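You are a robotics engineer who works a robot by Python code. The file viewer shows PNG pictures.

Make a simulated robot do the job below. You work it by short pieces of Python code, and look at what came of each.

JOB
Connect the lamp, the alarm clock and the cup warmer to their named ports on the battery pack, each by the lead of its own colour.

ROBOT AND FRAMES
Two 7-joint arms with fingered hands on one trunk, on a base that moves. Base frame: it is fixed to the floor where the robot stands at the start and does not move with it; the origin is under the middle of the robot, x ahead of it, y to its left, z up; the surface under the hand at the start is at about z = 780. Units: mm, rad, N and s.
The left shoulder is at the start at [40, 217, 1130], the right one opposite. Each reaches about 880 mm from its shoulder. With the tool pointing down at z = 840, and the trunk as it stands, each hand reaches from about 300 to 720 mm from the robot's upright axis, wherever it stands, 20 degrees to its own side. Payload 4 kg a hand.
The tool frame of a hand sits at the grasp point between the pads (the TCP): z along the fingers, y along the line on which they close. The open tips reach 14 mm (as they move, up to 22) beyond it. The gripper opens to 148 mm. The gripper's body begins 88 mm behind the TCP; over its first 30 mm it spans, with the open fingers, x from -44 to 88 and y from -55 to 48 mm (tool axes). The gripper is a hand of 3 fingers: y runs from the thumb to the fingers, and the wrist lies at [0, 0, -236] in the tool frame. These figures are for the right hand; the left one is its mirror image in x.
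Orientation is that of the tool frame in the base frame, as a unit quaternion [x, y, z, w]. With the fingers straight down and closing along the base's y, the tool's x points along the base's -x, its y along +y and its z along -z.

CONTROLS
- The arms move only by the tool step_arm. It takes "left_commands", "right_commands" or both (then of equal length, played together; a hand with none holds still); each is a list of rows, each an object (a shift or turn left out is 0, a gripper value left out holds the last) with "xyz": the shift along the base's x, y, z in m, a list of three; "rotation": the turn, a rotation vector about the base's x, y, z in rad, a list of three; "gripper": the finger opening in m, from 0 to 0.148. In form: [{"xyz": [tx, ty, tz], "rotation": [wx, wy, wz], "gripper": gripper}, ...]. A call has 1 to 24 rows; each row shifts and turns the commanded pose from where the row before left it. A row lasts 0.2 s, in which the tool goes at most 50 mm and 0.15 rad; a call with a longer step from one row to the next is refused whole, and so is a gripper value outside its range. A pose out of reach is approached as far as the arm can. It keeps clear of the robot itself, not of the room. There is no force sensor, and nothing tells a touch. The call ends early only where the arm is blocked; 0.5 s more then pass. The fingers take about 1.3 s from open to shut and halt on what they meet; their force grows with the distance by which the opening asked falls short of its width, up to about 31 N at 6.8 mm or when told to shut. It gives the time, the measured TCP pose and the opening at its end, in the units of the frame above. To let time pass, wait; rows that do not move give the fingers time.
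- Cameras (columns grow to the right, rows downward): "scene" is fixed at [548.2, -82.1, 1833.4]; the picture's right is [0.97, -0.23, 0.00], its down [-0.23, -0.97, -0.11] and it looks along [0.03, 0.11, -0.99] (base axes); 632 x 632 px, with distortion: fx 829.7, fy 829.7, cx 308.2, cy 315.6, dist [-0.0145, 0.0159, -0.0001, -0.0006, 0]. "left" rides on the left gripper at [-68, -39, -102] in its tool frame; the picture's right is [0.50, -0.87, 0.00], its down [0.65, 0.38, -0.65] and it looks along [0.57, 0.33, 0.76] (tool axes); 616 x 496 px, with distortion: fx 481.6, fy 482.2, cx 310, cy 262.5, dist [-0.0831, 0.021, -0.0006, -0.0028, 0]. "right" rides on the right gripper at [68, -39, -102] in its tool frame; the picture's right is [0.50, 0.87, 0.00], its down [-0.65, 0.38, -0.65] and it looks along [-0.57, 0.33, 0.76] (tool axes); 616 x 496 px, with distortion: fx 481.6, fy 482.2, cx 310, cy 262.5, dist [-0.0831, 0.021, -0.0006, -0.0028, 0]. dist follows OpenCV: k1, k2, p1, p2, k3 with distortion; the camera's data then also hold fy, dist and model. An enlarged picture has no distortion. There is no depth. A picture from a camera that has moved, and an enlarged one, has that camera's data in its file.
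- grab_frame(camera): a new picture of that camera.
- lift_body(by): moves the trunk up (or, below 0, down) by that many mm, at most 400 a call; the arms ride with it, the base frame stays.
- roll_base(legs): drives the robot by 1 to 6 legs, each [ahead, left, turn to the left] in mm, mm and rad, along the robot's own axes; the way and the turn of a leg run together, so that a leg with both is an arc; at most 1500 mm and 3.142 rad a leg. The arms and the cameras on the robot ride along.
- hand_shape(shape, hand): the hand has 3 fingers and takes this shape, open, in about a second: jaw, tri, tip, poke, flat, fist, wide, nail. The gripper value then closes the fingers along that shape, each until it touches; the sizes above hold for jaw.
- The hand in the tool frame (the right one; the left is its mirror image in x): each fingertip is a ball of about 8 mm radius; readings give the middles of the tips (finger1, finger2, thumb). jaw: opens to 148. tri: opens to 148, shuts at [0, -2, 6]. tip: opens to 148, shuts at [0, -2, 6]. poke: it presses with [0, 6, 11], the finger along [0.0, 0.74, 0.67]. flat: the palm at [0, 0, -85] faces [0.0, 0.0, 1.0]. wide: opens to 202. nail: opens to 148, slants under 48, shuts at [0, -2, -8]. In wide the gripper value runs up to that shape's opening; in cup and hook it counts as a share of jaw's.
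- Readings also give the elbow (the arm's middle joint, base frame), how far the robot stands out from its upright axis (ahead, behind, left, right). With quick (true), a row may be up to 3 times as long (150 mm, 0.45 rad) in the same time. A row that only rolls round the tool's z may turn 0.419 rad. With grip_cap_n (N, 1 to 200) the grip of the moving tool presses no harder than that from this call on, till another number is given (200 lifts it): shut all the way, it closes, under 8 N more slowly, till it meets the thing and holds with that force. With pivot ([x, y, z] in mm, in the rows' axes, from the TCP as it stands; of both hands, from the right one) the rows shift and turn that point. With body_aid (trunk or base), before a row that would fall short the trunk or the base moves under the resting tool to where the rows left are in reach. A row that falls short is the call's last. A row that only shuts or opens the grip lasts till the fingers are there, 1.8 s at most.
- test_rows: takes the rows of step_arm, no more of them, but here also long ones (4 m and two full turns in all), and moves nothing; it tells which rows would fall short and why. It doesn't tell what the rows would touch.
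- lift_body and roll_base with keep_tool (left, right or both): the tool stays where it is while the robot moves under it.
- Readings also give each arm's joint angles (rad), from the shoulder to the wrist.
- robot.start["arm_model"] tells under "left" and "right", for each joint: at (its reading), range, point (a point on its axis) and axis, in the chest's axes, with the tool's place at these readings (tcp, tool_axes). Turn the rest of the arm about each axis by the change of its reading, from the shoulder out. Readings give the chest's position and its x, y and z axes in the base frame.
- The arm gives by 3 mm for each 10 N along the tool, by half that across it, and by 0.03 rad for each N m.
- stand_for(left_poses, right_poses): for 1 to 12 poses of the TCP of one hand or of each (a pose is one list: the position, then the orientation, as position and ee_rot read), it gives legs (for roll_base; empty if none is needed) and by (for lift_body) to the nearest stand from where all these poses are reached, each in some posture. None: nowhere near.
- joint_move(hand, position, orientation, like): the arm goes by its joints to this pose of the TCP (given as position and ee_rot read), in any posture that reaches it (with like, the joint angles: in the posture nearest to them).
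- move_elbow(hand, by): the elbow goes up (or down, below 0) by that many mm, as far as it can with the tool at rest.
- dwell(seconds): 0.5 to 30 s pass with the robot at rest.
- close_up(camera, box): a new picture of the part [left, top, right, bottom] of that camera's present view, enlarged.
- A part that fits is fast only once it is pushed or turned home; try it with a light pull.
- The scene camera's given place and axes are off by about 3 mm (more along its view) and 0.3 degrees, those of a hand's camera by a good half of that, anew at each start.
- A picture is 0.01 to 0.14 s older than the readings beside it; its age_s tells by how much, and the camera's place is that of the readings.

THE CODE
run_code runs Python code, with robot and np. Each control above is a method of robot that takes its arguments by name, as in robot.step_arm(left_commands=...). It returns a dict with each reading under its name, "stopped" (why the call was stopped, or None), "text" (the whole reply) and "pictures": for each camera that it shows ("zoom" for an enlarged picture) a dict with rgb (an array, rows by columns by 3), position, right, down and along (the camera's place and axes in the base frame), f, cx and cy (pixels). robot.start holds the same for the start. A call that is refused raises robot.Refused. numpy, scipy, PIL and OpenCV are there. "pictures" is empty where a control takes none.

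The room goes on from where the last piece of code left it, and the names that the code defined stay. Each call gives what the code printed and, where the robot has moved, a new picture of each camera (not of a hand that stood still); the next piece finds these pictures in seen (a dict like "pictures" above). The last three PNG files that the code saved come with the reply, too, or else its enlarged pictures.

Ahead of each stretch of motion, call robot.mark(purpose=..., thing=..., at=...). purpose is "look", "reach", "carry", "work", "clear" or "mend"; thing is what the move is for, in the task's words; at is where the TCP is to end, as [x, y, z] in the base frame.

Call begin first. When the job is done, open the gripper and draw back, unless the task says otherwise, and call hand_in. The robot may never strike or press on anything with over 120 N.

Request:
begin()

```text
The code runs in /workdir/runs/start0.
clock: 0.0
left_position: [561.7, 274.9, 1069.9]
left_ee_rot: [0.0, 1.0, 0.001, 0.001]
left_width: 148.1
left_shape: jaw
left_fingertips: [[-71.2, 41.1, 5.7], [70.6, 40.2, 6.1], [0.4, -82.1, 6.3]]
left_joint angles: [1.71, -0.415, 1.199, 1.309, -0.438, -2.698, 1.798]
left_elbow: [382.1, 94.4, 1187.4]
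right_position: [425.7, -151.0, 1046.1]
right_ee_rot: [0.0, 1.0, 0.001, -0.001]
right_width: 148.1
right_shape: jaw
right_fingertips: [[70.5, 40.4, 6.1], [-70.7, 40.7, 5.7], [0.0, -82.2, 5.8]]
right_joint angles: [1.791, 0.628, -1.34, 1.957, -2.114, 2.309, 2.11]
right_elbow: [343.4, -407.0, 1203.4]
trunk travel left (down, up): [-300.0, 206.0]
robot x, y, heading: [1.8, 2.2, 0.005]
stands out: [657.0, 276.0, 329.0, 478.0]
chest position: [5.2, -0.0, 1128.0]
chest axes: [[1.0, 0.0, -0.005], [0.0, 1.0, 0.0007], [0.005, -0.0007, 1.0]]
at 0 s; pictures: scene, right, left
```

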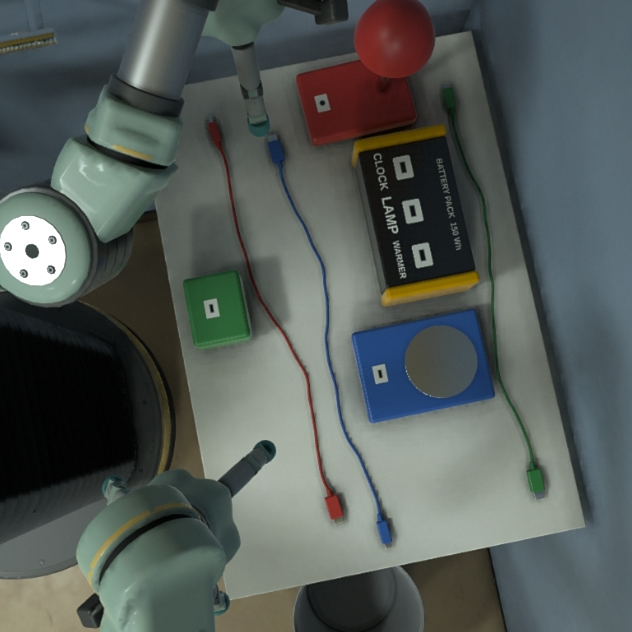

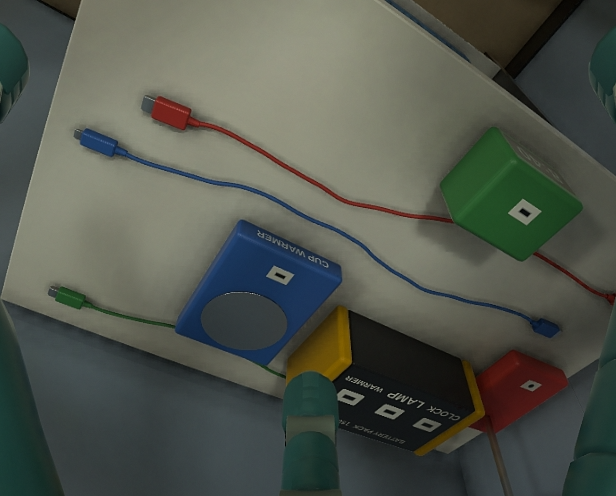

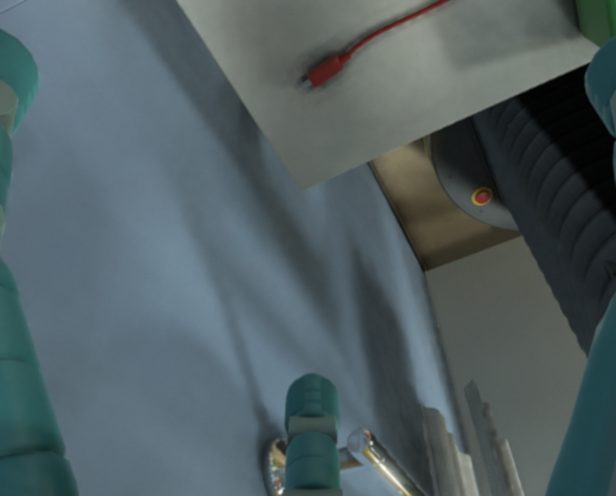

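```python
import numpy as np, cv2
from PIL import Image
print(robot.start.keys())
print(robot.start['arm_model'])
for k,p in robot.start['pictures'].items():
    print(k,{a:b for a,b in p.items() if a!='rgb'})
Z={}
def zoom(cam,box,name):
    r=robot.close_up(camera=cam,box=box)
    p=r['pictures']['zoom']; Z[name]=p
    Image.fromarray(p['rgb']).save(name+'.png')
    print(name,p['rgb'].shape,{a:b for a,b in p.items() if a!='rgb'})
    return p
zoom('scene',[190,80,330,220],'a')
zoom('scene',[340,120,500,310],'b')
zoom('scene',[300,450,430,580],'c')
```

```text
dict_keys(['stopped', 'text', 'clock', 'left_position', 'left_ee_rot', 'left_width', 'left_shape', 'left_fingertips', 'left_joint angles', 'left_elbow', 'right_position', 'right_ee_rot', 'right_width', 'right_shape', 'right_fingertips', 'right_joint angles', 'right_elbow', 'trunk travel left (down, up)', 'robot x, y, heading', 'stands out', 'chest position', 'chest axes', 'pictures', 'arm_model'])
{'left': {'at': [1.7106, -0.41574, 1.19956, 1.3097, -0.43878, -2.6988, 1.79699], 'range': [[-1.15192, 2.96706], [-0.40143, 2.56563], [-2.56563, 2.56563], [0.03491, 2.51327], [-2.86234, 2.86234], [-2.86234, 2.86234], [-3.00197, 3.00197]], 'point': [[34.4, 147.2, 0.9], [34.4, 217.4, 0.8], [133.6, 173.1, 15.3], [374.6, 95.5, 61.5], [446.7, 141.2, 100.6], [549.3, 277.1, 182.4], [549.8, 277.1, 127.4]], 'axis': [[0.0, -1.0, 0.0007], [-0.1442, 0.0007, 0.9895], [-0.9052, 0.4038, -0.1322], [-0.2794, -0.3312, 0.9013], [-0.543, -0.7196, -0.4328], [-0.1993, -0.8441, 0.4979], [-0.009, -0.0006, 1.0]], 'slides': [False, False, False, False, False, False, False], 'tcp': [551.4, 277.2, -53.3], 'tool_axes': [[-1.0, 0.0007, -0.009], [0.0007, 1.0, 0.0006], [0.009, 0.0006, -1.0]]}, 'right': {'at': [1.79018, 0.62919, -1.34094, 1.95582, -2.11342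, 2.30959, 2.11028], 'range': [[-1.15192, 2.96706], [-0.40143, 2.56563], [-2.56563, 2.56563], [0.03491, 2.51327], [-2.86234, 2.86234], [-2.86234, 2.86234], [-3.00197, 3.00197]], 'point': [[34.4, -145.6, 1.1], [34.4, -215.7, 1.2], [120.8, -280.2, 20.9], [337.6, -406.9, 77.5], [380.8, -329.9, 109.2], [413.8, -150.3, 157.5], [414.3, -150.3, 102.5]], 'axis': [[0.0, -1.0, 0.0007], [0.2224, -0.0007, -0.975], [0.7883, -0.5884, 0.1803], [-0.3473, -0.1836, 0.9196], [0.1746, 0.9508, 0.2558], [-0.4406, 0.7426, -0.5043], [0.0086, -0.0005, -1.0]], 'slides': [False, False, False, False, False, False, False], 'tcp': [415.8, -150.4, -78.2], 'tool_axes': [[-1.0, -0.0002, -0.0086], [-0.0002, 1.0, -0.0005], [0.0086, -0.0005, -1.0]]}}
scene {'position': array([ 548.2,  -82.1, 1833.4]), 'right': array([ 0.974 , -0.2266,  0.    ]), 'down': array([-0.2252, -0.9677, -0.1131]), 'along': array([ 0.0256,  0.1102, -0.9936]), 'f': 829.7, 'cx': 308.2, 'cy': 315.6, 'fy': 829.7, 'dist': array([-0.0145,  0.0159, -0.0001, -0.0006,  0.    ]), 'model': 'radial', 'age_s': 0.033}
right {'position': array([ 359.7, -189.8, 1146.9]), 'right': array([-0.4993,  0.8664,  0.0015]), 'down': array([0.6564, 0.3771, 0.6534]), 'along': array([ 0.5655,  0.3273, -0.757 ]), 'f': 481.6, 'cx': 310.0, 'cy': 262.5, 'fy': 482.2, 'dist': array([-0.0831,  0.021 , -0.0006, -0.0028,  0.    ]), 'model': 'radial', 'age_s': 0.015}
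left {'position': array([ 629.9,  235.9, 1171.7]), 'right': array([-5.004e-01, -8.658e-01, -6.000e-04]), 'down': array([-0.6542,  0.3776,  0.6553]), 'along': array([-0.5671,  0.3282, -0.7554]), 'f': 481.6, 'cx': 310.0, 'cy': 262.5, 'fy': 482.2, 'dist': array([-0.0831,  0.021 , -0.0006, -0.0028,  0.    ]), 'model': 'radial', 'age_s': 0.02}
a (632, 632, 3) {'position': array([ 548.2,  -82.1, 1833.4]), 'right': array([ 0.974 , -0.2266,  0.    ]), 'down': array([-0.2252, -0.9677, -0.1131]), 'along': array([ 0.0256,  0.1102, -0.9936]), 'f': 3739.4, 'cx': 533.0, 'cy': 1062.7, 'age_s': 0.033}
b (632, 632, 3) {'position': array([ 548.2,  -82.1, 1833.4]), 'right': array([ 0.974 , -0.2266,  0.    ]), 'down': array([-0.2252, -0.9677, -0.1131]), 'along': array([ 0.0256,  0.1102, -0.9936]), 'f': 2755.6, 'cx': -56.0, 'cy': 650.5, 'age_s': 0.033}
c (632, 632, 3) {'position': array([ 548.2,  -82.1, 1833.4]), 'right': array([ 0.974 , -0.2266,  0.    ]), 'down': array([-0.2252, -0.9677, -0.1131]), 'along': array([ 0.0256,  0.1102, -0.9936]), 'f': 4020.4, 'cx': 39.8, 'cy': -651.7, 'age_s': 0.033}
at 0 s; pictures: a.png, b.png, c.png
```

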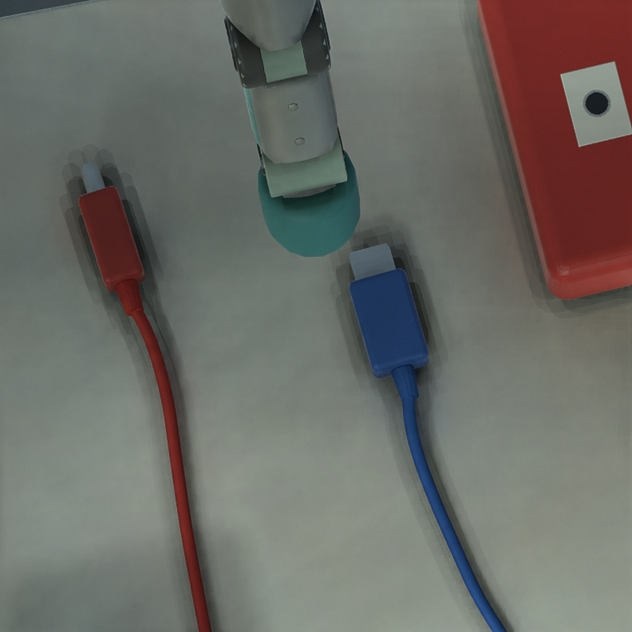

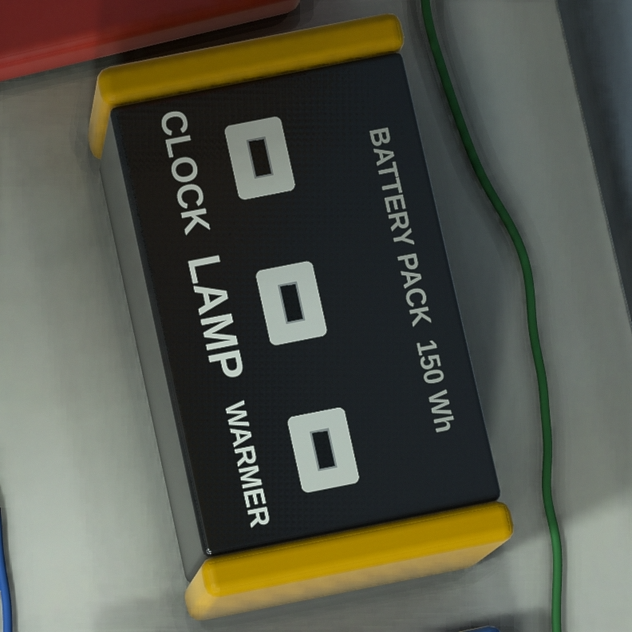

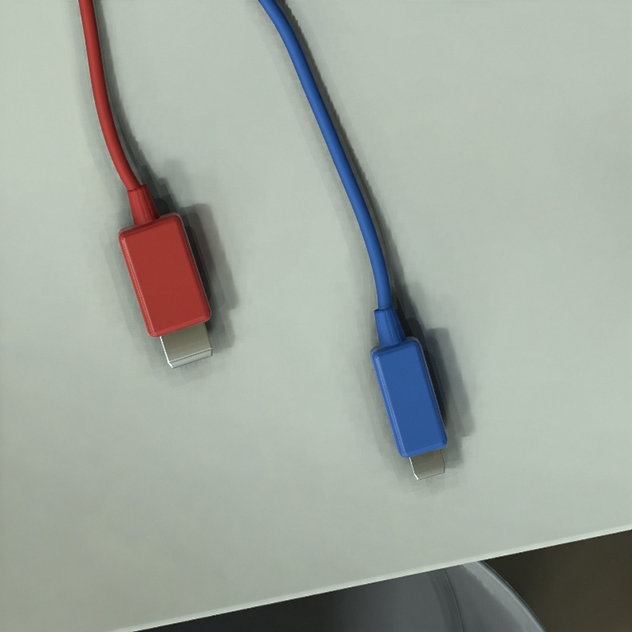

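```python
zoom('scene',[400,60,500,160],'d')
zoom('scene',[490,430,590,530],'e')
zoom('scene',[170,260,270,360],'f')
```

```text
d (632, 632, 3) {'position': array([ 548.2,  -82.1, 1833.4]), 'right': array([ 0.974 , -0.2266,  0.    ]), 'down': array([-0.2252, -0.9677, -0.1131]), 'along': array([ 0.0256,  0.1102, -0.9936]), 'f': 5224.1, 'cx': -578.7, 'cy': 1612.3, 'age_s': 0.033}
e (632, 632, 3) {'position': array([ 548.2,  -82.1, 1833.4]), 'right': array([ 0.974 , -0.2266,  0.    ]), 'down': array([-0.2252, -0.9677, -0.1131]), 'along': array([ 0.0256,  0.1102, -0.9936]), 'f': 5215.6, 'cx': -1144.6, 'cy': -719.8, 'age_s': 0.033}
f (632, 632, 3) {'position': array([ 548.2,  -82.1, 1833.4]), 'right': array([ 0.974 , -0.2266,  0.    ]), 'down': array([-0.2252, -0.9677, -0.1131]), 'along': array([ 0.0256,  0.1102, -0.9936]), 'f': 5241.4, 'cx': 873.3, 'cy': 351.2, 'age_s': 0.033}
at 0 s; pictures: d.png, e.png, f.png
```

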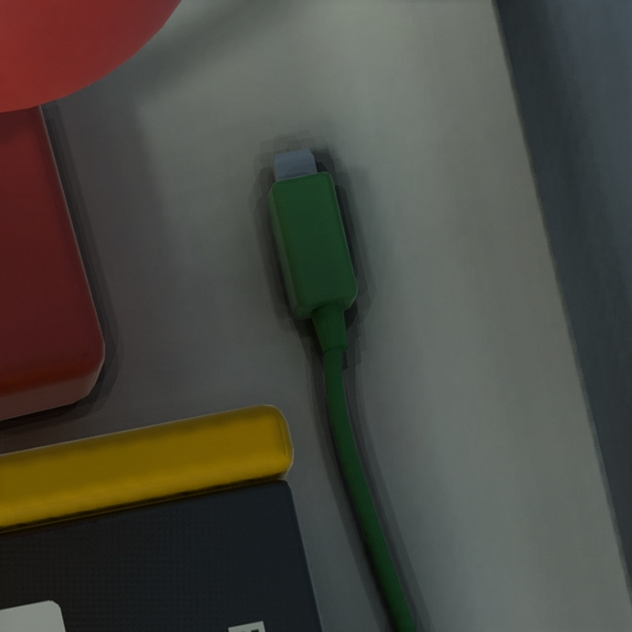

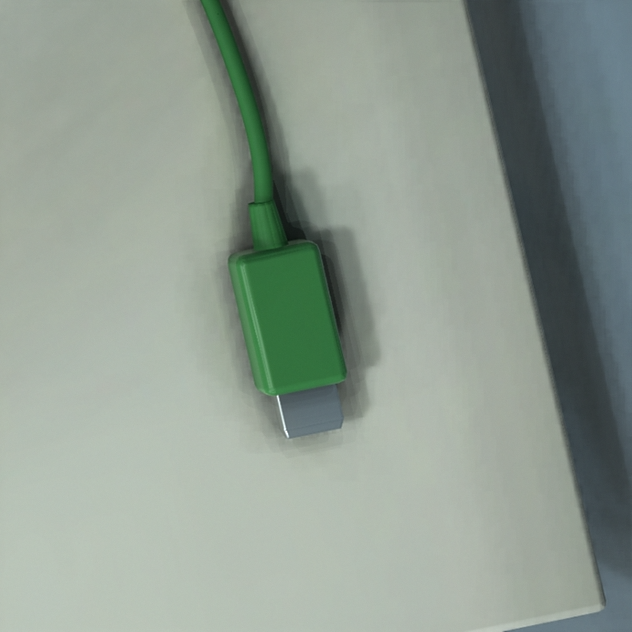

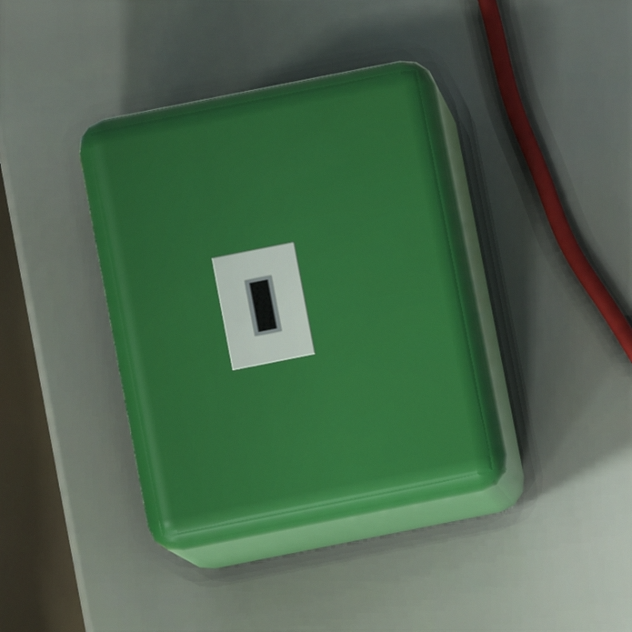

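```python
zoom('scene',[340,320,445,425],'g')
zoom('scene',[285,45,390,150],'h')
zoom('right',[280,290,520,483],'i')
```

```text
g (632, 632, 3) {'position': array([ 548.2,  -82.1, 1833.4]), 'right': array([ 0.974 , -0.2266,  0.    ]), 'down': array([-0.2252, -0.9677, -0.1131]), 'along': array([ 0.0256,  0.1102, -0.9936]), 'f': 4986.9, 'cx': -191.1, 'cy': -26.4, 'age_s': 0.033}
h (632, 632, 3) {'position': array([ 548.2,  -82.1, 1833.4]), 'right': array([ 0.974 , -0.2266,  0.    ]), 'down': array([-0.2252, -0.9677, -0.1131]), 'along': array([ 0.0256,  0.1102, -0.9936]), 'f': 4979.1, 'cx': 139.5, 'cy': 1626.1, 'age_s': 0.033}
i (500, 616, 3) {'position': array([ 359.7, -189.8, 1146.9]), 'right': array([-0.4993,  0.8664,  0.0015]), 'down': array([0.6564, 0.3771, 0.6534]), 'along': array([ 0.5655,  0.3273, -0.757 ]), 'f': 1194.2, 'cx': 74.8, 'cy': -67.1, 'age_s': 0.015}
at 0 s; pictures: g.png, h.png, i.png
```

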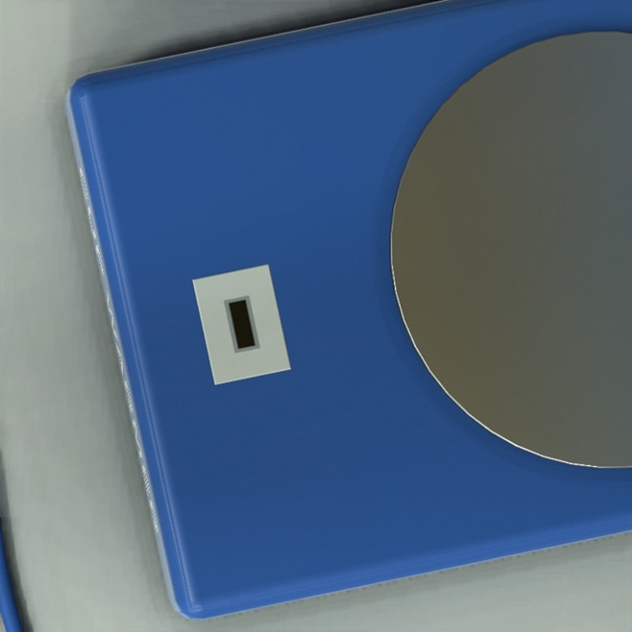

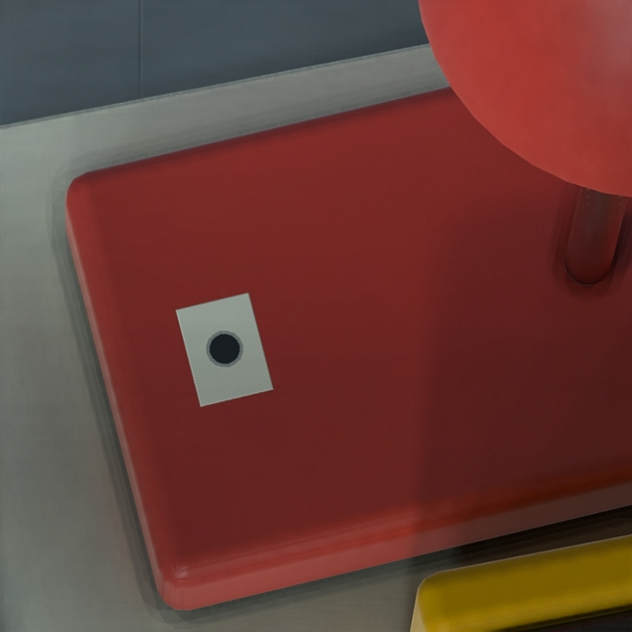

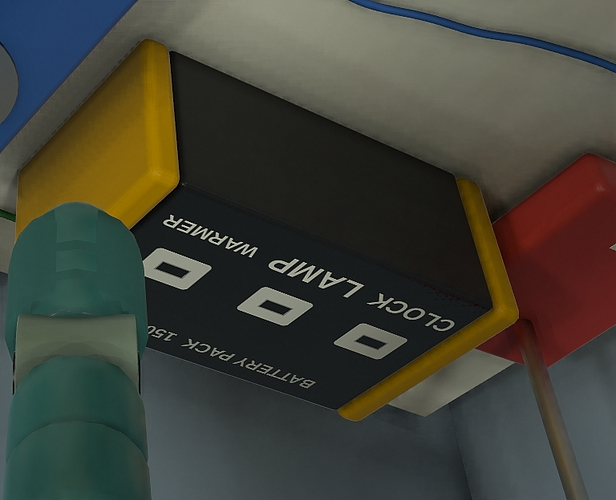

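```python
zoom('right',[60,70,220,199],'j')
zoom('right',[420,110,616,268],'k')
zoom('right',[170,205,370,366],'l')
```

```text
j (500, 616, 3) {'position': array([ 359.7, -189.8, 1146.9]), 'right': array([-0.4993,  0.8664,  0.0015]), 'down': array([0.6564, 0.3771, 0.6534]), 'along': array([ 0.5655,  0.3273, -0.757 ]), 'f': 1777.8, 'cx': 949.0, 'cy': 733.2, 'age_s': 0.015}
k (500, 616, 3) {'position': array([ 359.7, -189.8, 1146.9]), 'right': array([-0.4993,  0.8664,  0.0015]), 'down': array([0.6564, 0.3771, 0.6534]), 'along': array([ 0.5655,  0.3273, -0.757 ]), 'f': 1414.1, 'cx': -325.1, 'cy': 475.0, 'age_s': 0.015}
l (500, 616, 3) {'position': array([ 359.7, -189.8, 1146.9]), 'right': array([-0.4993,  0.8664,  0.0015]), 'down': array([0.6564, 0.3771, 0.6534]), 'along': array([ 0.5655,  0.3273, -0.757 ]), 'f': 1471.3, 'cx': 431.1, 'cy': 179.0, 'age_s': 0.015}
at 0 s; pictures: j.png, k.png, l.png
```

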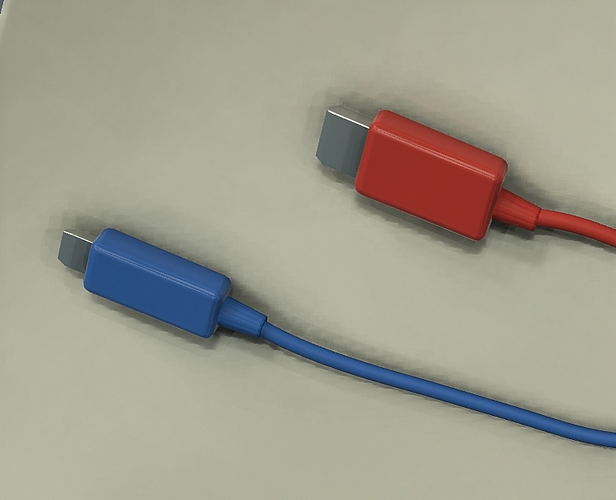

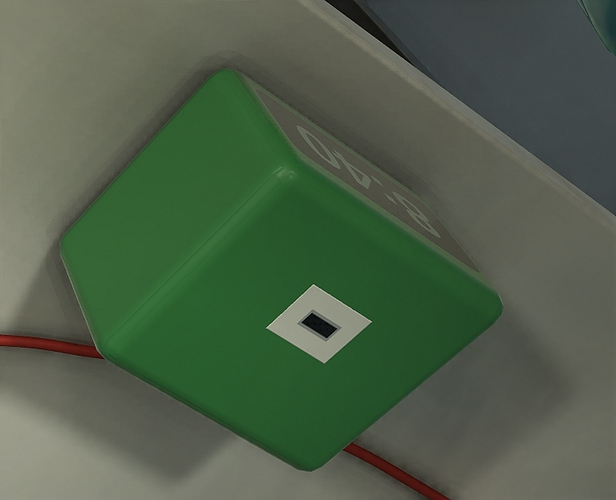

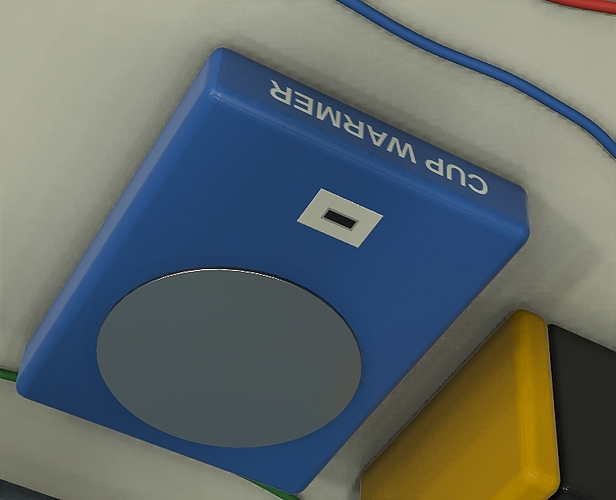

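```python
from scipy.spatial.transform import Rotation as Rot
from scipy.optimize import least_squares
np.set_printoptions(precision=2,suppress=True,linewidth=150)
def axes(p):
    R=np.array([p['right'],p['down'],p['along']],float)
    U,_,Vt=np.linalg.svd(R); return U@Vt
def ray(p,uv):
    u,v=uv
    if 'dist' in p:
        K=np.array([[p['f'],0,p['cx']],[0,p.get('fy',p['f']),p['cy']],[0,0,1]])
        x,y=cv2.undistortPoints(np.array([[[u,v]]],float),K,np.array(p['dist'],float))[0,0]
    else:
        x,y=(u-p['cx'])/p['f'],(v-p['cy'])/p['f']
    d=axes(p).T@np.array([x,y,1.]); return np.array(p['position'],float),d/np.linalg.norm(d)
def proj(p,X):
    X=np.atleast_2d(X).astype(float); c=(X-p['position'])@axes(p).T
    x,y=c[:,0]/c[:,2],c[:,1]/c[:,2]
    if 'dist' in p:
        k1,k2,p1,p2,k3=p['dist']; r2=x*x+y*y; g=1+k1*r2+k2*r2**2+k3*r2**3
        x,y=x*g+2*p1*x*y+p2*(r2+2*x*x), y*g+p1*(r2+2*y*y)+2*p2*x*y
    return np.c_[p['f']*x+p['cx'],p.get('fy',p['f'])*y+p['cy']]
def onz(p,uv,z):
    o,d=ray(p,uv); return o+d*(z-o[2])/d[2]
def tri(*obs):
    A=np.zeros((3,3));b=np.zeros(3);L=[]
    for p,uv in obs:
        o,d=ray(p,uv);M=np.eye(3)-np.outer(d,d);A+=M;b+=M@o;L.append((o,M))
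    X=np.linalg.solve(A,b)
    return X,np.array([np.linalg.norm(M@(X-o)) for o,M in L])
S0=robot.start['pictures']
print('clock sock',tri((Z['f'],(263,305.5)),(Z['k'],(319.5,325.5))))
print('warmer sock',tri((Z['g'],(241.5,324)),(Z['l'],(340,219))))
print('lamp sock',tri((Z['h'],(224.5,348.5)),(S0['right'],(531,385))))
print('CLOCK',tri((Z['b'],(260,157.5)),(Z['i'],(370,342))))
print('LAMP',tri((Z['b'],(291.5,303)),(Z['i'],(274.5,307))))
print('WARMER',tri((Z['b'],(323.5,450)),(Z['i'],(171,269))))
print('table corner',tri((S0['scene'],(584,527)),(S0['right'],(2,299))))
print('table corner2',tri((S0['scene'],(471,31)),(Z['i'],(425,416))))
print('red A top centre',tri((Z['c'],(167,277)),(Z['j'],(430,183))))
print('blue C top centre',tri((Z['c'],(411,399)),(Z['j'],(153,291))))
print('red barrel',tri((Z['a'],(111,238)),(S0['left'],(326,70))))
for n,uv in dict(c1=(584,527),c2=(471,31),c3=(226,599),c4=(155,195)).items(): print(n,onz(S0['scene'],uv,780))
for n,(k,uv) in dict(redbar=('a',(111,238)),blueA=('a',(389,322)),redA=('c',(167,277)),blueC=('c',(411,399)),greenC=('d',(312,243)),greenA=('e',(290,318))).items(): print(n,onz(Z[k],uv,789))
zoom('right',[270,360,350,440],'m')
zoom('scene',[225,420,295,490],'n')
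zoom('scene',[385,145,425,185],'o')
```

```text
clock sock (array([461.01,  63.92, 838.92]), array([1.39, 1.39]))
warmer sock (array([644.91, -58.52, 803.9 ]), array([0.47, 0.47]))
lamp sock (array([653.83, 297.13, 804.23]), array([1.37, 1.37]))
CLOCK (array([726.17, 177.37, 854.6 ]), array([0.93, 0.93]))
LAMP (array([724.42, 122.14, 854.49]), array([0.87, 0.87]))
WARMER (array([722.92,  66.87, 854.05]), array([0.6, 0.6]))
table corner (array([ 849.73, -300.54,  780.39]), array([0.47, 0.47]))
table corner2 (array([873.01, 358.81, 778.33]), array([1.12, 1.12]))
red A top centre (array([ 552.72, -206.11,  782.46]), array([0.22, 0.22]))
blue C top centre (array([ 606.34, -250.3 ,  784.19]), array([0.38, 0.38]))
red barrel (array([511.84, 290.39, 797.39]), array([1.15, 1.15]))
c1 [ 849.83 -301.1   780.  ]
c2 [873.26 357.28 780.  ]
c3 [ 397.18 -284.58  780.  ]
c4 [417.17 233.52 780.  ]
redbar [510.85 294.39 789.  ]
blueA [583.38 251.91 789.  ]
redA [ 552.72 -205.55  789.  ]
blueC [ 606.07 -249.15  789.  ]
greenC [819.82 270.24 789.  ]
greenA [ 803.84 -230.85  789.  ]
m (500, 616, 3) {'position': array([ 359.7, -189.8, 1146.9]), 'right': array([-0.5 ,  0.87,  0.  ]), 'down': array([0.66, 0.38, 0.65]), 'along': array([ 0.57,  0.33, -0.76]), 'f': 2946.0, 'cx': 306.5, 'cy': -598.2, 'age_s': 0.015}
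n (632, 632, 3) {'position': array([ 548.2,  -82.1, 1833.4]), 'right': array([ 0.97, -0.23,  0.  ]), 'down': array([-0.23, -0.97, -0.11]), 'along': array([ 0.03,  0.11, -0.99]), 'f': 7483.2, 'cx': 750.7, 'cy': -941.8, 'age_s': 0.033}
o (632, 632, 3) {'position': array([ 548.2,  -82.1, 1833.4]), 'right': array([ 0.97, -0.23,  0.  ]), 'down': array([-0.23, -0.97, -0.11]), 'along': array([ 0.03,  0.11, -0.99]), 'f': 12865.1, 'cx': -1186.2, 'cy': 2653.0, 'age_s': 0.033}
at 0 s; pictures: m.png, n.png, o.png
```

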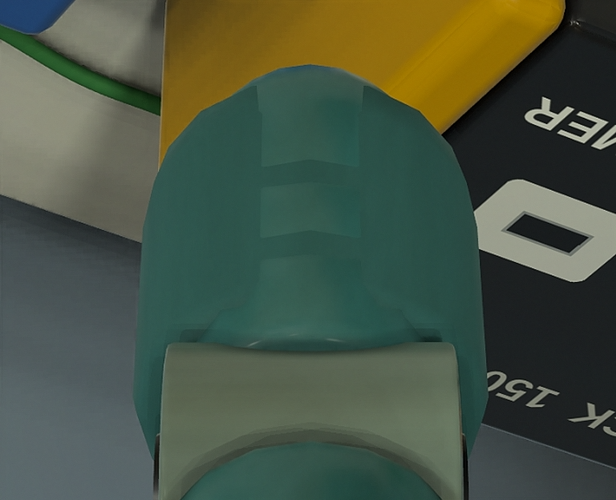

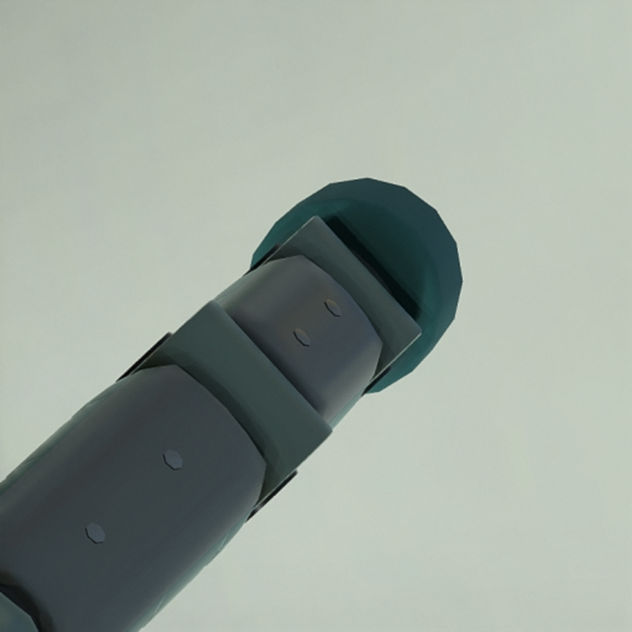

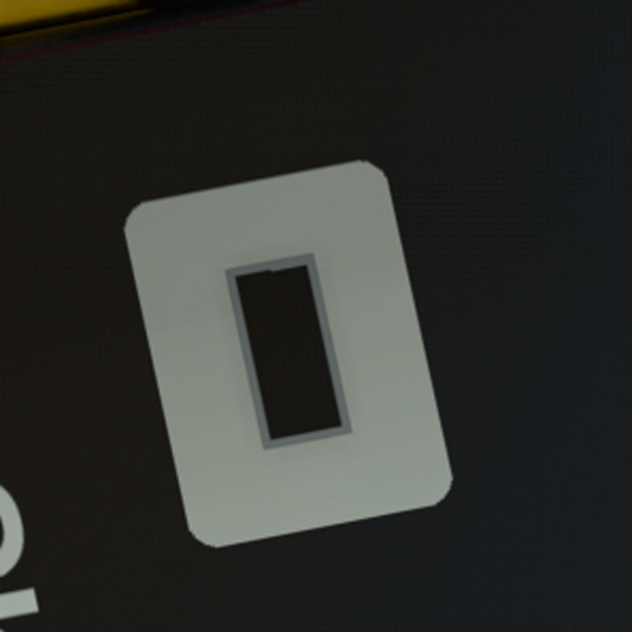

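```python
zoom('right',[130,80,215,149],'p')
zoom('right',[62,112,142,177],'q')
zoom('left',[285,35,375,108],'r')
```

```text
p (500, 616, 3) {'position': array([ 359.7, -189.8, 1146.9]), 'right': array([-0.5 ,  0.87,  0.  ]), 'down': array([0.66, 0.38, 0.65]), 'along': array([ 0.57,  0.33, -0.76]), 'f': 3357.9, 'cx': 1279.5, 'cy': 1295.8, 'age_s': 0.015}
q (500, 616, 3) {'position': array([ 359.7, -189.8, 1146.9]), 'right': array([-0.5 ,  0.87,  0.  ]), 'down': array([0.66, 0.38, 0.65]), 'along': array([ 0.57,  0.33, -0.76]), 'f': 3517.9, 'cx': 1854.5, 'cy': 1127.7, 'age_s': 0.015}
r (500, 616, 3) {'position': array([ 629.9,  235.9, 1171.7]), 'right': array([-0.5 , -0.87, -0.  ]), 'down': array([-0.65,  0.38,  0.66]), 'along': array([-0.57,  0.33, -0.76]), 'f': 3160.6, 'cx': 171.5, 'cy': 1520.8, 'age_s': 0.02}
at 0 s; pictures: p.png, q.png, r.png
```

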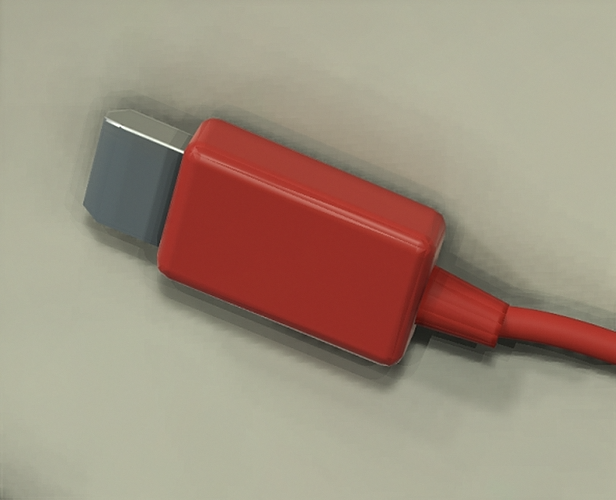

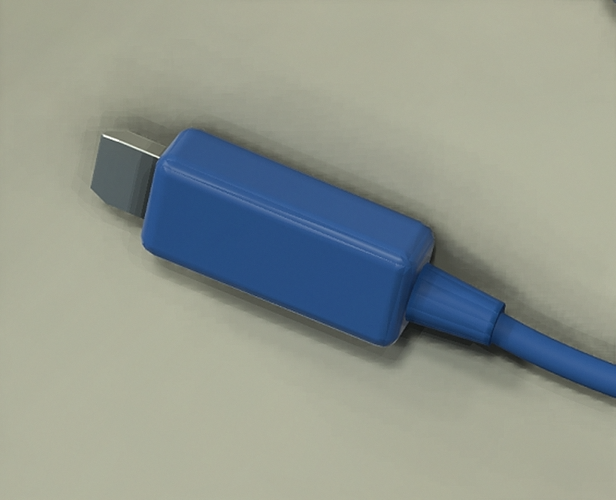

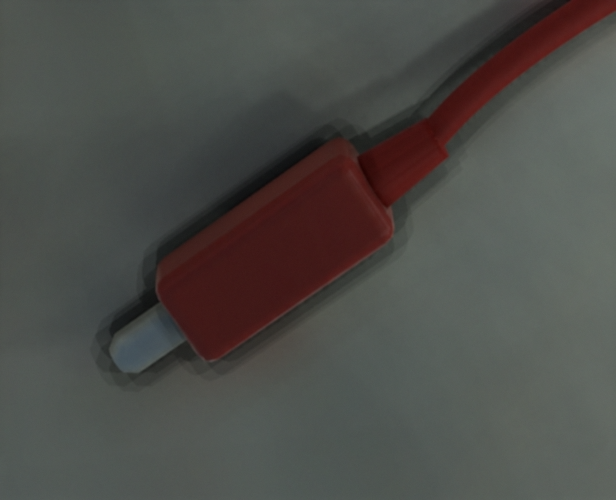

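```python
zoom('scene',[308,480,360,532],'s')
zoom('scene',[360,504,412,556],'t')
zoom('scene',[190,106,242,158],'u')
```

```text
s (632, 632, 3) {'position': array([ 548.2,  -82.1, 1833.4]), 'right': array([ 0.97, -0.23,  0.  ]), 'down': array([-0.23, -0.97, -0.11]), 'along': array([ 0.03,  0.11, -0.99]), 'f': 10060.4, 'cx': 2.4, 'cy': -1995.0, 'age_s': 0.033}
t (632, 632, 3) {'position': array([ 548.2,  -82.1, 1833.4]), 'right': array([ 0.97, -0.23,  0.  ]), 'down': array([-0.23, -0.97, -0.11]), 'along': array([ 0.03,  0.11, -0.99]), 'f': 10044.6, 'cx': -627.6, 'cy': -2282.9, 'age_s': 0.033}
u (632, 632, 3) {'position': array([ 548.2,  -82.1, 1833.4]), 'right': array([ 0.97, -0.23,  0.  ]), 'down': array([-0.23, -0.97, -0.11]), 'along': array([ 0.03,  0.11, -0.99]), 'f': 10060.4, 'cx': 1434.1, 'cy': 2543.9, 'age_s': 0.033}
at 0 s; pictures: s.png, t.png, u.png
```

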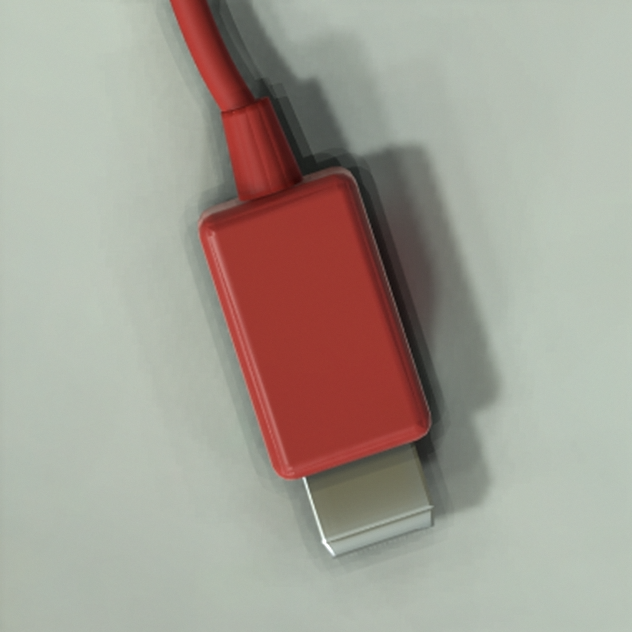

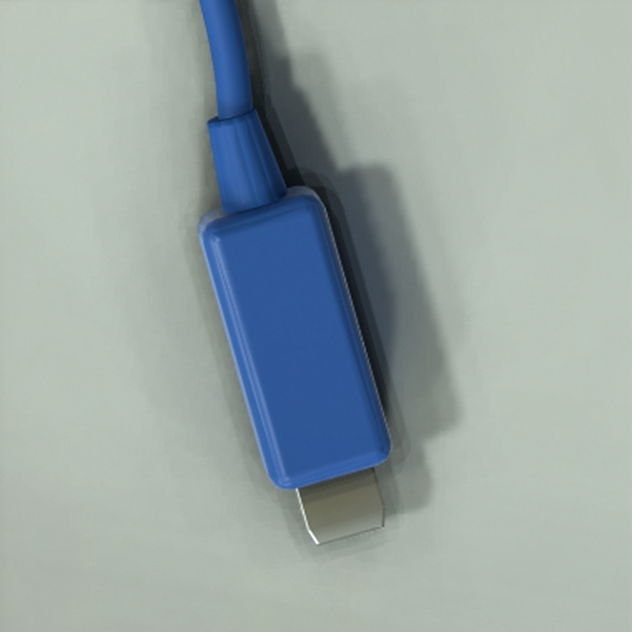

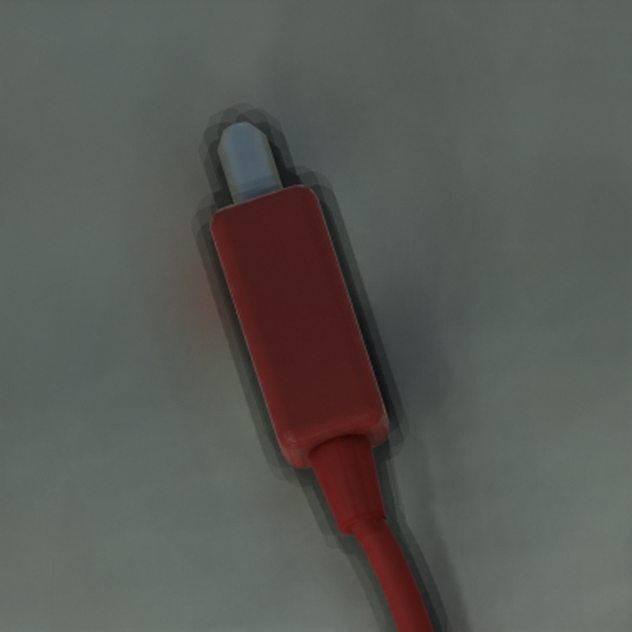

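```python
from scipy.spatial import ConvexHull
from scipy.ndimage import map_coordinates, gaussian_filter
_s=np.array([[np.cos(a)*np.cos(b),np.sin(a)*np.cos(b),np.sin(b)] for a in np.linspace(0,2*np.pi,16,endpoint=False) for b in np.linspace(-np.pi/2,np.pi/2,9)])
def body_pts(d):
    r=d.get('r',1.5)
    c=np.array([[a,b,cc] for a in(-d['L']+r,-r) for b in(-d['W']/2+r,d['W']/2-r) for cc in(-d['T']/2+r,d['T']/2-r)])
    return (c[:,None]+r*_s[None]).reshape(-1,3)
def tip_pts(d):
    ch=d['ch'];cl=d['cl']
    if d.get('round'):
        an=np.linspace(0,2*np.pi,24,endpoint=False)
        return np.array([[a,r*np.cos(t),r*np.sin(t)] for a,r in((0,d['w']/2),(d['l']-cl,d['w']/2),(d['l'],d['w']/2-ch)) for t in an])
    return np.array([[a,sb*(d['w']/2-k),sc*(d['t']/2-k)] for a,k in((0,0),(d['l']-cl,0),(d['l'],ch)) for sb in(-1,1) for sc in(-1,1)])
def boot_pts(d):
    an=np.linspace(0,2*np.pi,24,endpoint=False)
    return np.array([[a,r*np.cos(t),r*np.sin(t)] for a,r in((-d['L'],3.6),(-d['L']-10,2.6)) for t in an])
def hull2(p,R,o,P):
    uv=proj(p,P@R.T+o); h=ConvexHull(uv); return uv[h.vertices],h.equations
def sdist(eq,q): return (q@eq[:,:2].T+eq[:,2]).max(1)
def overlay(p,R,o,d,name,extra=None,pts=None):
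    im=np.ascontiguousarray(p['rgb'].copy())
    for P,col in((body_pts(d),(255,255,0)),(tip_pts(d),(0,255,255)),(boot_pts(d),(255,0,255))):
        v,_=hull2(p,R,o,P); cv2.polylines(im,[np.round(v*16).astype(np.int32)],True,col,1,cv2.LINE_AA,4)
    if pts is not None:
        for q in pts: cv2.circle(im,(int(round(q[0])),int(round(q[1]))),1,(255,255,255),-1)
    if extra is not None:
        for e in extra: cv2.polylines(im,[np.round(proj(p,e)*16).astype(np.int32)],True,(0,255,0),1,cv2.LINE_AA,4)
    if name: Image.fromarray(im).save(name+'.png')
    return im
def colmask(p,col):
    a=gaussian_filter(p['rgb'].astype(float),(1,1,0))+4; s=a.sum(2)
    i=dict(r=0,g=1,b=2)[col]; return a[...,i]/s
def contour(p,col,th):
    m=(colmask(p,col)>th).astype(np.uint8)
    m=cv2.morphologyEx(m,cv2.MORPH_CLOSE,np.ones((7,7)))
    cs,_=cv2.findContours(m,cv2.RETR_EXTERNAL,cv2.CHAIN_APPROX_NONE)
    return max(cs,key=len)[:,0,:].astype(float)
def Rz(a): return Rot.from_rotvec([0,0,a]).as_matrix()
DA=dict(L=28,W=17,T=10,w=12,t=4.5,l=9,ch=1,cl=2)
DC=dict(L=28,W=13,T=10,w=8.3,t=2.6,l=7,ch=.8,cl=2)
DB=dict(L=28,W=11.5,T=11.5,w=5.5,t=5.5,l=9,ch=1.2,cl=2,round=True)
def fitdims(keys,col,th,d,x0):
    C=[contour(Z[k],col,th) for k in keys]
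    def unpack(x):
        dd=dict(d,L=x[5],W=x[6],T=x[7]); return dd,[np.array([x[0],x[1],780+x[7]/2]),np.array([x[2],x[3],780+x[7]/2])],Rz(x[4])
    def res(x):
        dd,os_,R=unpack(x); out=[]
        for k,c,o in zip(keys,C,os_): out.append(sdist(hull2(Z[k],R,o,body_pts(dd))[1],c))
        return np.concatenate(out)
    x=np.array(list(x0)+[d['L'],d['W'],d['T']],float)
    for fs in(15,5,1.5): x=least_squares(res,x,loss='cauchy',f_scale=fs).x
    dd,os_,R=unpack(x); print(x, np.degrees(x[4]))
    return np.hstack([cv2.resize(overlay(Z[k],R,o,dd,None),None,fx=500/Z[k]['rgb'].shape[0],fy=500/Z[k]['rgb'].shape[0]) for k,o in zip(keys,os_)])
Image.fromarray(fitdims(['s','p'],'r',.45,DA,[553,-219,555,-219,-np.pi/2])).save('fa.png')
Image.fromarray(fitdims(['t','q'],'b',.42,DC,[606,-263,608,-263,-np.pi/2])).save('fc.png')
Image.fromarray(fitdims(['u','r'],'r',.42,DB,[511,308,511,308,np.pi/2])).save('fb.png')
```

```text
[ 553.29 -219.07  550.96 -219.95   -1.49   45.     16.52    9.55] -85.10188081754754
[ 606.51 -263.06  604.34 -263.96   -1.52   47.67   12.43    9.47] -87.27085394190432
[510.19 309.42 507.69 306.04   1.6   60.    11.11   9.51] 91.6345677964741
at 0 s; pictures: fa.png, fc.png, fb.png
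```

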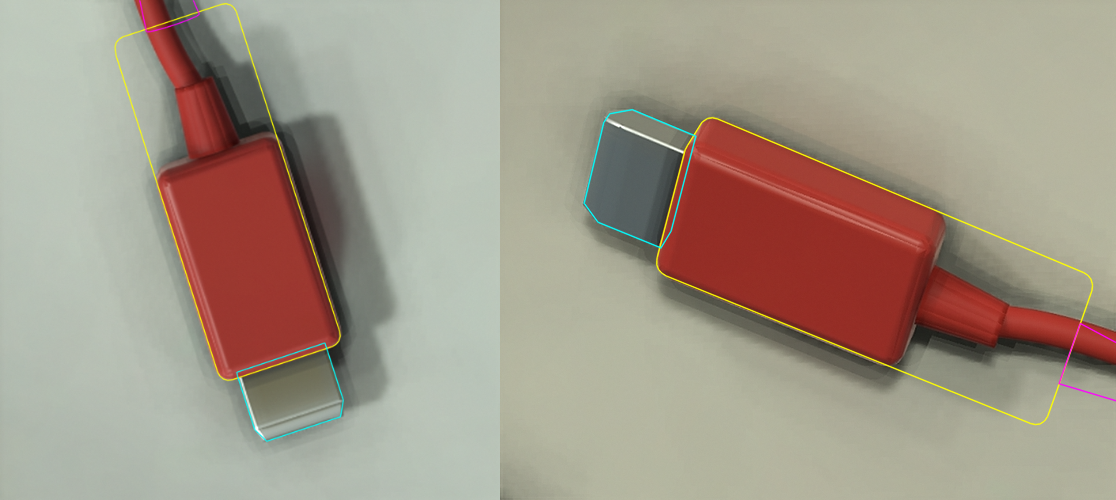

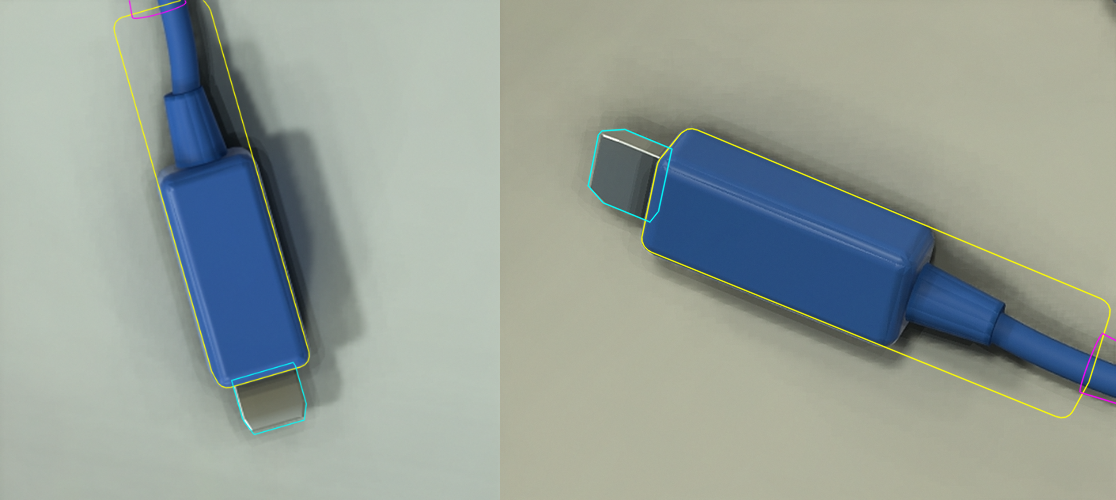

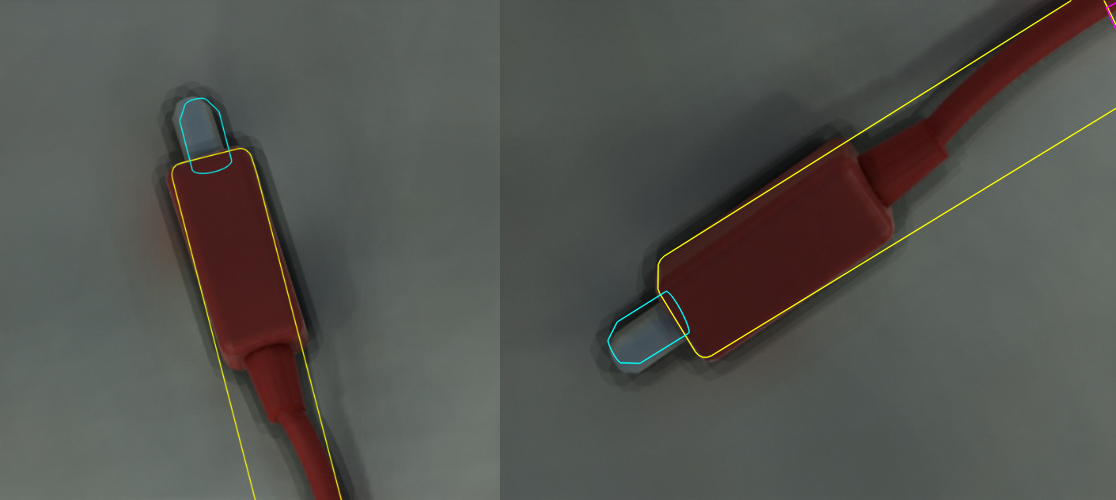

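```python
def lab(p):
    if '_lab' not in p:
        l=cv2.cvtColor(p['rgb'].astype(np.float32)/255,cv2.COLOR_RGB2Lab); l[...,0]*=0.6
        p['_lab']=gaussian_filter(l,(1,1,0))
    return p['_lab']
def samples(v,step=5):
    out=[]
    c=v.mean(0)
    for i in range(len(v)):
        a,b=v[i],v[(i+1)%len(v)];L=np.linalg.norm(b-a)
        if L<1e-6: continue
        t=(b-a)/L;n=np.array([t[1],-t[0]]); n*=np.sign(n@(a-c))
        k=int(L//step)
        for s in (np.arange(k)+.5)/max(k,1): out.append((a+(b-a)*s,n))
    return out
def search(p,q,n,rng,minq=0.8,lw=1.):
    H,W=p['rgb'].shape[:2]; s=np.arange(-rng,rng+.01,.5); P=q+s[:,None]*n
    if P.min()<2 or P[:,0].max()>W-3 or P[:,1].max()>H-3: return None
    v=np.stack([map_coordinates(lab(p)[...,c],[P[:,1],P[:,0]],order=1) for c in range(3)],1); v[:,0]*=lw
    g=np.linalg.norm(np.gradient(v,.5,axis=0),axis=1); i=np.argmax(g*(1-.3*(s/rng)**2))
    if g[i]<minq or i in(0,len(s)-1): return None
    return q+s[i]*n
def inpoly(polys,q): return any(cv2.pointPolygonTest(np.array(P,np.float32),(float(q[0]),float(q[1])),False)>=0 for P in polys)
def edges(p,R,o,d,rng,excl=(),tip=True):
    vb,eb=hull2(p,R,o,body_pts(d));vt,et=hull2(p,R,o,tip_pts(d));vo,eo=hull2(p,R,o,boot_pts(d))
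    B=[];T=[]
    for q,n in samples(vb):
        if sdist(eo,q[None])[0]<4 or inpoly(excl,q): continue
        if sdist(et,q[None])[0]<2 and (np.array(p['position'])-o)@R[:,0]>0: continue
        e=search(p,q,n,rng,lw=.3)
        if e is not None:B.append(e)
    if tip:
      for q,n in samples(vt,3):
        if sdist(eb,q[None])[0]<4 or inpoly(excl,q): continue
        e=search(p,q,n,rng)
        if e is not None:T.append(e)
    return np.array(B).reshape(-1,2),np.array(T).reshape(-1,2)
def fitgen(views,x0,unpack,rngs=(12,6,3),prior=None,excl=None,tip=True):
    x=np.array(x0,float); excl=excl or [()]*len(views)
    for rng in rngs:
        E=[edges(p,*unpack(x,i),rng,excl[i],tip) for i,p in enumerate(views)]
        def res(x):
            out=[]
            for i,(p,(B,T)) in enumerate(zip(views,E)):
                R,o,d=unpack(x,i)
                if len(B): out.append(sdist(hull2(p,R,o,body_pts(d))[1],B))
                if len(T): out.append(sdist(hull2(p,R,o,tip_pts(d))[1],T))
            if prior is not None: out.append(np.repeat(prior(x),4)/2)
            return np.concatenate(out)
        r=least_squares(res,x,loss='soft_l1',f_scale=1.,diff_step=None,x_scale='jac'); x=r.x
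    print('fit',x,'med res',np.median(abs(r.fun)),'n',len(r.fun))
    ims=[overlay(p,*unpack(x,i),None,pts=np.vstack(E[i])) for i,p in enumerate(views)]
    h=min(i.shape[0] for i in ims)
    return x,np.hstack([cv2.resize(i,None,fx=h/i.shape[0],fy=h/i.shape[0],interpolation=cv2.INTER_AREA) for i in ims])
def dimfit(keys,d,x0,name):
    def un(x,i):
        dd=dict(d,L=x[5],W=x[6],T=x[7],w=x[8],l=x[9],t=x[8] if d.get('round') else x[10])
        return Rz(x[4]),np.array([x[2*i],x[2*i+1],780+x[7]/2]),dd
    x,im=fitgen([Z[k] for k in keys],list(x0)+[d[k] for k in 'LWTwlt'],un,prior=lambda x:np.array([x[10]-d['t']]))
    Image.fromarray(im).save(name+'.png'); return x
xa=dimfit(['s','p'],DA,[553.3,-219,551,-220,-1.49],'fa')
xc=dimfit(['t','q'],DC,[606.5,-263,604.3,-264,-1.52],'fc')
xb=dimfit(['u','r'],dict(DB,W=12,T=10),[510,309.4,507.7,306.4,1.6],'fb')

def Rtool(u,c,tau,third='thumb',hand='right'):
    # u: plug axis, c: plug's top normal (hand side), tau: slant
    z=-np.cos(tau)*c+np.sin(tau)*u; t=np.cos(tau)*u+np.sin(tau)*c
    y=-t; R=np.c_[np.cross(y,z),y,z]
    if third=='f1': R=R@Rz(np.radians(-120 if hand=='right' else 120))
    return R
def rowto(p0,R0,p1,R1): return dict(xyz=list((np.array(p1)-p0)/1000),rotation=list(Rot.from_matrix(R1@R0.T).as_rotvec()))
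st=robot.start
tau=np.radians(55); U=np.array([0,0,1.]); X=np.array([1.,0,0]);Y=np.array([0,1.,0])
for hand in('right','left'):
  for third in('thumb','f1'):
    for nm,u,pp,ps in(('blueC',-Y,[606,-245,800],[640,-58,840]),('blueA',Y,[583,245,800],[718,67,890])):
        p0=np.array(st[hand+'_position']);R0=Rot.from_quat(st[hand+'_ee_rot']).as_matrix()
        R1=Rtool(u,U,tau,third,hand);R2=Rtool(-U,-X,tau,third,hand); pp=np.array(pp,float)
        rows=[rowto(p0,R0,pp+[0,0,80],R1),rowto(pp+[0,0,80],R1,pp,R1),rowto(pp,R1,pp+[0,0,80],R1),rowto(pp+[0,0,80],R1,np.array(ps)+[0,0,30],R2),rowto(np.array(ps)+[0,0,30],R2,ps,R2)]
        try: r=robot.test_rows(**{hand+'_commands':rows}); print(hand,third,nm,r['text'])
        except robot.Refused as e: print(hand,third,nm,'refused',e)
```

```text
fit [ 553.38 -219.04  551.07 -220.11   -1.48   27.77   16.83    9.24   11.53    8.8     5.65] med res 0.5231199164933535 n 465
fit [ 606.53 -263.1   604.41 -264.07   -1.52   27.76   12.84    9.39    8.      6.57    2.99] med res 0.2828969000699999 n 381
fit [509.63 309.66 507.04 306.21   1.65  27.74  11.89   8.99   5.5    9.38   5.5 ] med res 0.04020231824313214 n 335
right thumb blueC right hand would fall short: row 4, 5 (row 4: joint 5, 7 at its end (1 is at the shoulder); short by 50.0 mm and 0.559 rad; another posture of the arm reaches the last pose; with body_aid the robot looks for a place from which the rows are in reach)
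right fingertips at the last pose, as now bent (base frame): [[676.0, 13.0, 859.0], [676.0, -129.0, 859.0], [575.0, -58.0, 789.0]]
right thumb blueA right hand would fall short: row 1, 2, 3, 4, 5 (row 1: joint 5, 7 at its end (1 is at the shoulder); short by 197.0 mm and 1.361 rad; another posture of the arm reaches the last pose; with body_aid the robot looks for a place from which the rows are in reach)
right fingertips at the last pose, as now bent (base frame): [[754.0, 138.0, 909.0], [754.0, -4.0, 909.0], [653.0, 67.0, 839.0]]
right f1 blueC every row is in reach
right fingertips at the last pose, as now bent (base frame): [[576.0, -58.0, 789.0], [676.0, 13.0, 859.0], [676.0, -129.0, 859.0]]
right f1 blueA right hand would fall short: row 4 (row 4: the arm is stretched; short by 152.0 mm and 1.396 rad; another posture of the arm reaches the last pose; with body_aid the robot looks for a place from which the rows are in reach)
right fingertips at the last pose, as now bent (base frame): [[654.0, 67.0, 839.0], [754.0, 138.0, 909.0], [754.0, -4.0, 909.0]]
left thumb blueC left hand would fall short: row 1, 2, 3, 4, 5 (row 1: joint 2, 6 at its end (1 is at the shoulder); short by 542.0 mm and 0.942 rad; another posture of the arm reaches the last pose; with body_aid the robot looks for a place from which the rows are in reach)
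left fingertips at the last pose, as now bent (base frame): [[676.0, -128.0, 859.0], [676.0, 14.0, 860.0], [575.0, -56.0, 789.0]]
left thumb blueA left hand would fall short: row 1, 2, 3, 4, 5 (row 1: joint 2, 6 at its end (1 is at the shoulder); short by 184.0 mm and 3.002 rad; another posture of the arm reaches the last pose; with body_aid the robot looks for a place from which the rows are in reach)
left fingertips at the last pose, as now bent (base frame): [[754.0, -3.0, 909.0], [754.0, 139.0, 910.0], [653.0, 69.0, 839.0]]
left f1 blueC left hand would fall short: row 1, 2, 3, 4, 5 (row 1: joint 2, 6 at its end (1 is at the shoulder); short by 547.0 mm and 2.182 rad; another posture of the arm reaches the last pose; with body_aid the robot looks for a place from which the rows are in reach)
left fingertips at the last pose, as now bent (base frame): [[575.0, -56.0, 789.0], [676.0, -128.0, 859.0], [676.0, 14.0, 860.0]]
left f1 blueA left hand would fall short: row 1, 2, 3, 4, 5 (row 1: joint 2, 6 at its end (1 is at the shoulder); short by 183.0 mm and 1.326 rad; another posture of the arm reaches the last pose; with body_aid the robot looks for a place from which the rows are in reach)
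left fingertips at the last pose, as now bent (base frame): [[653.0, 69.0, 839.0], [754.0, -3.0, 909.0], [754.0, 139.0, 910.0]]
at 0 s; pictures: scene, fa.png, fc.png, fb.png
```

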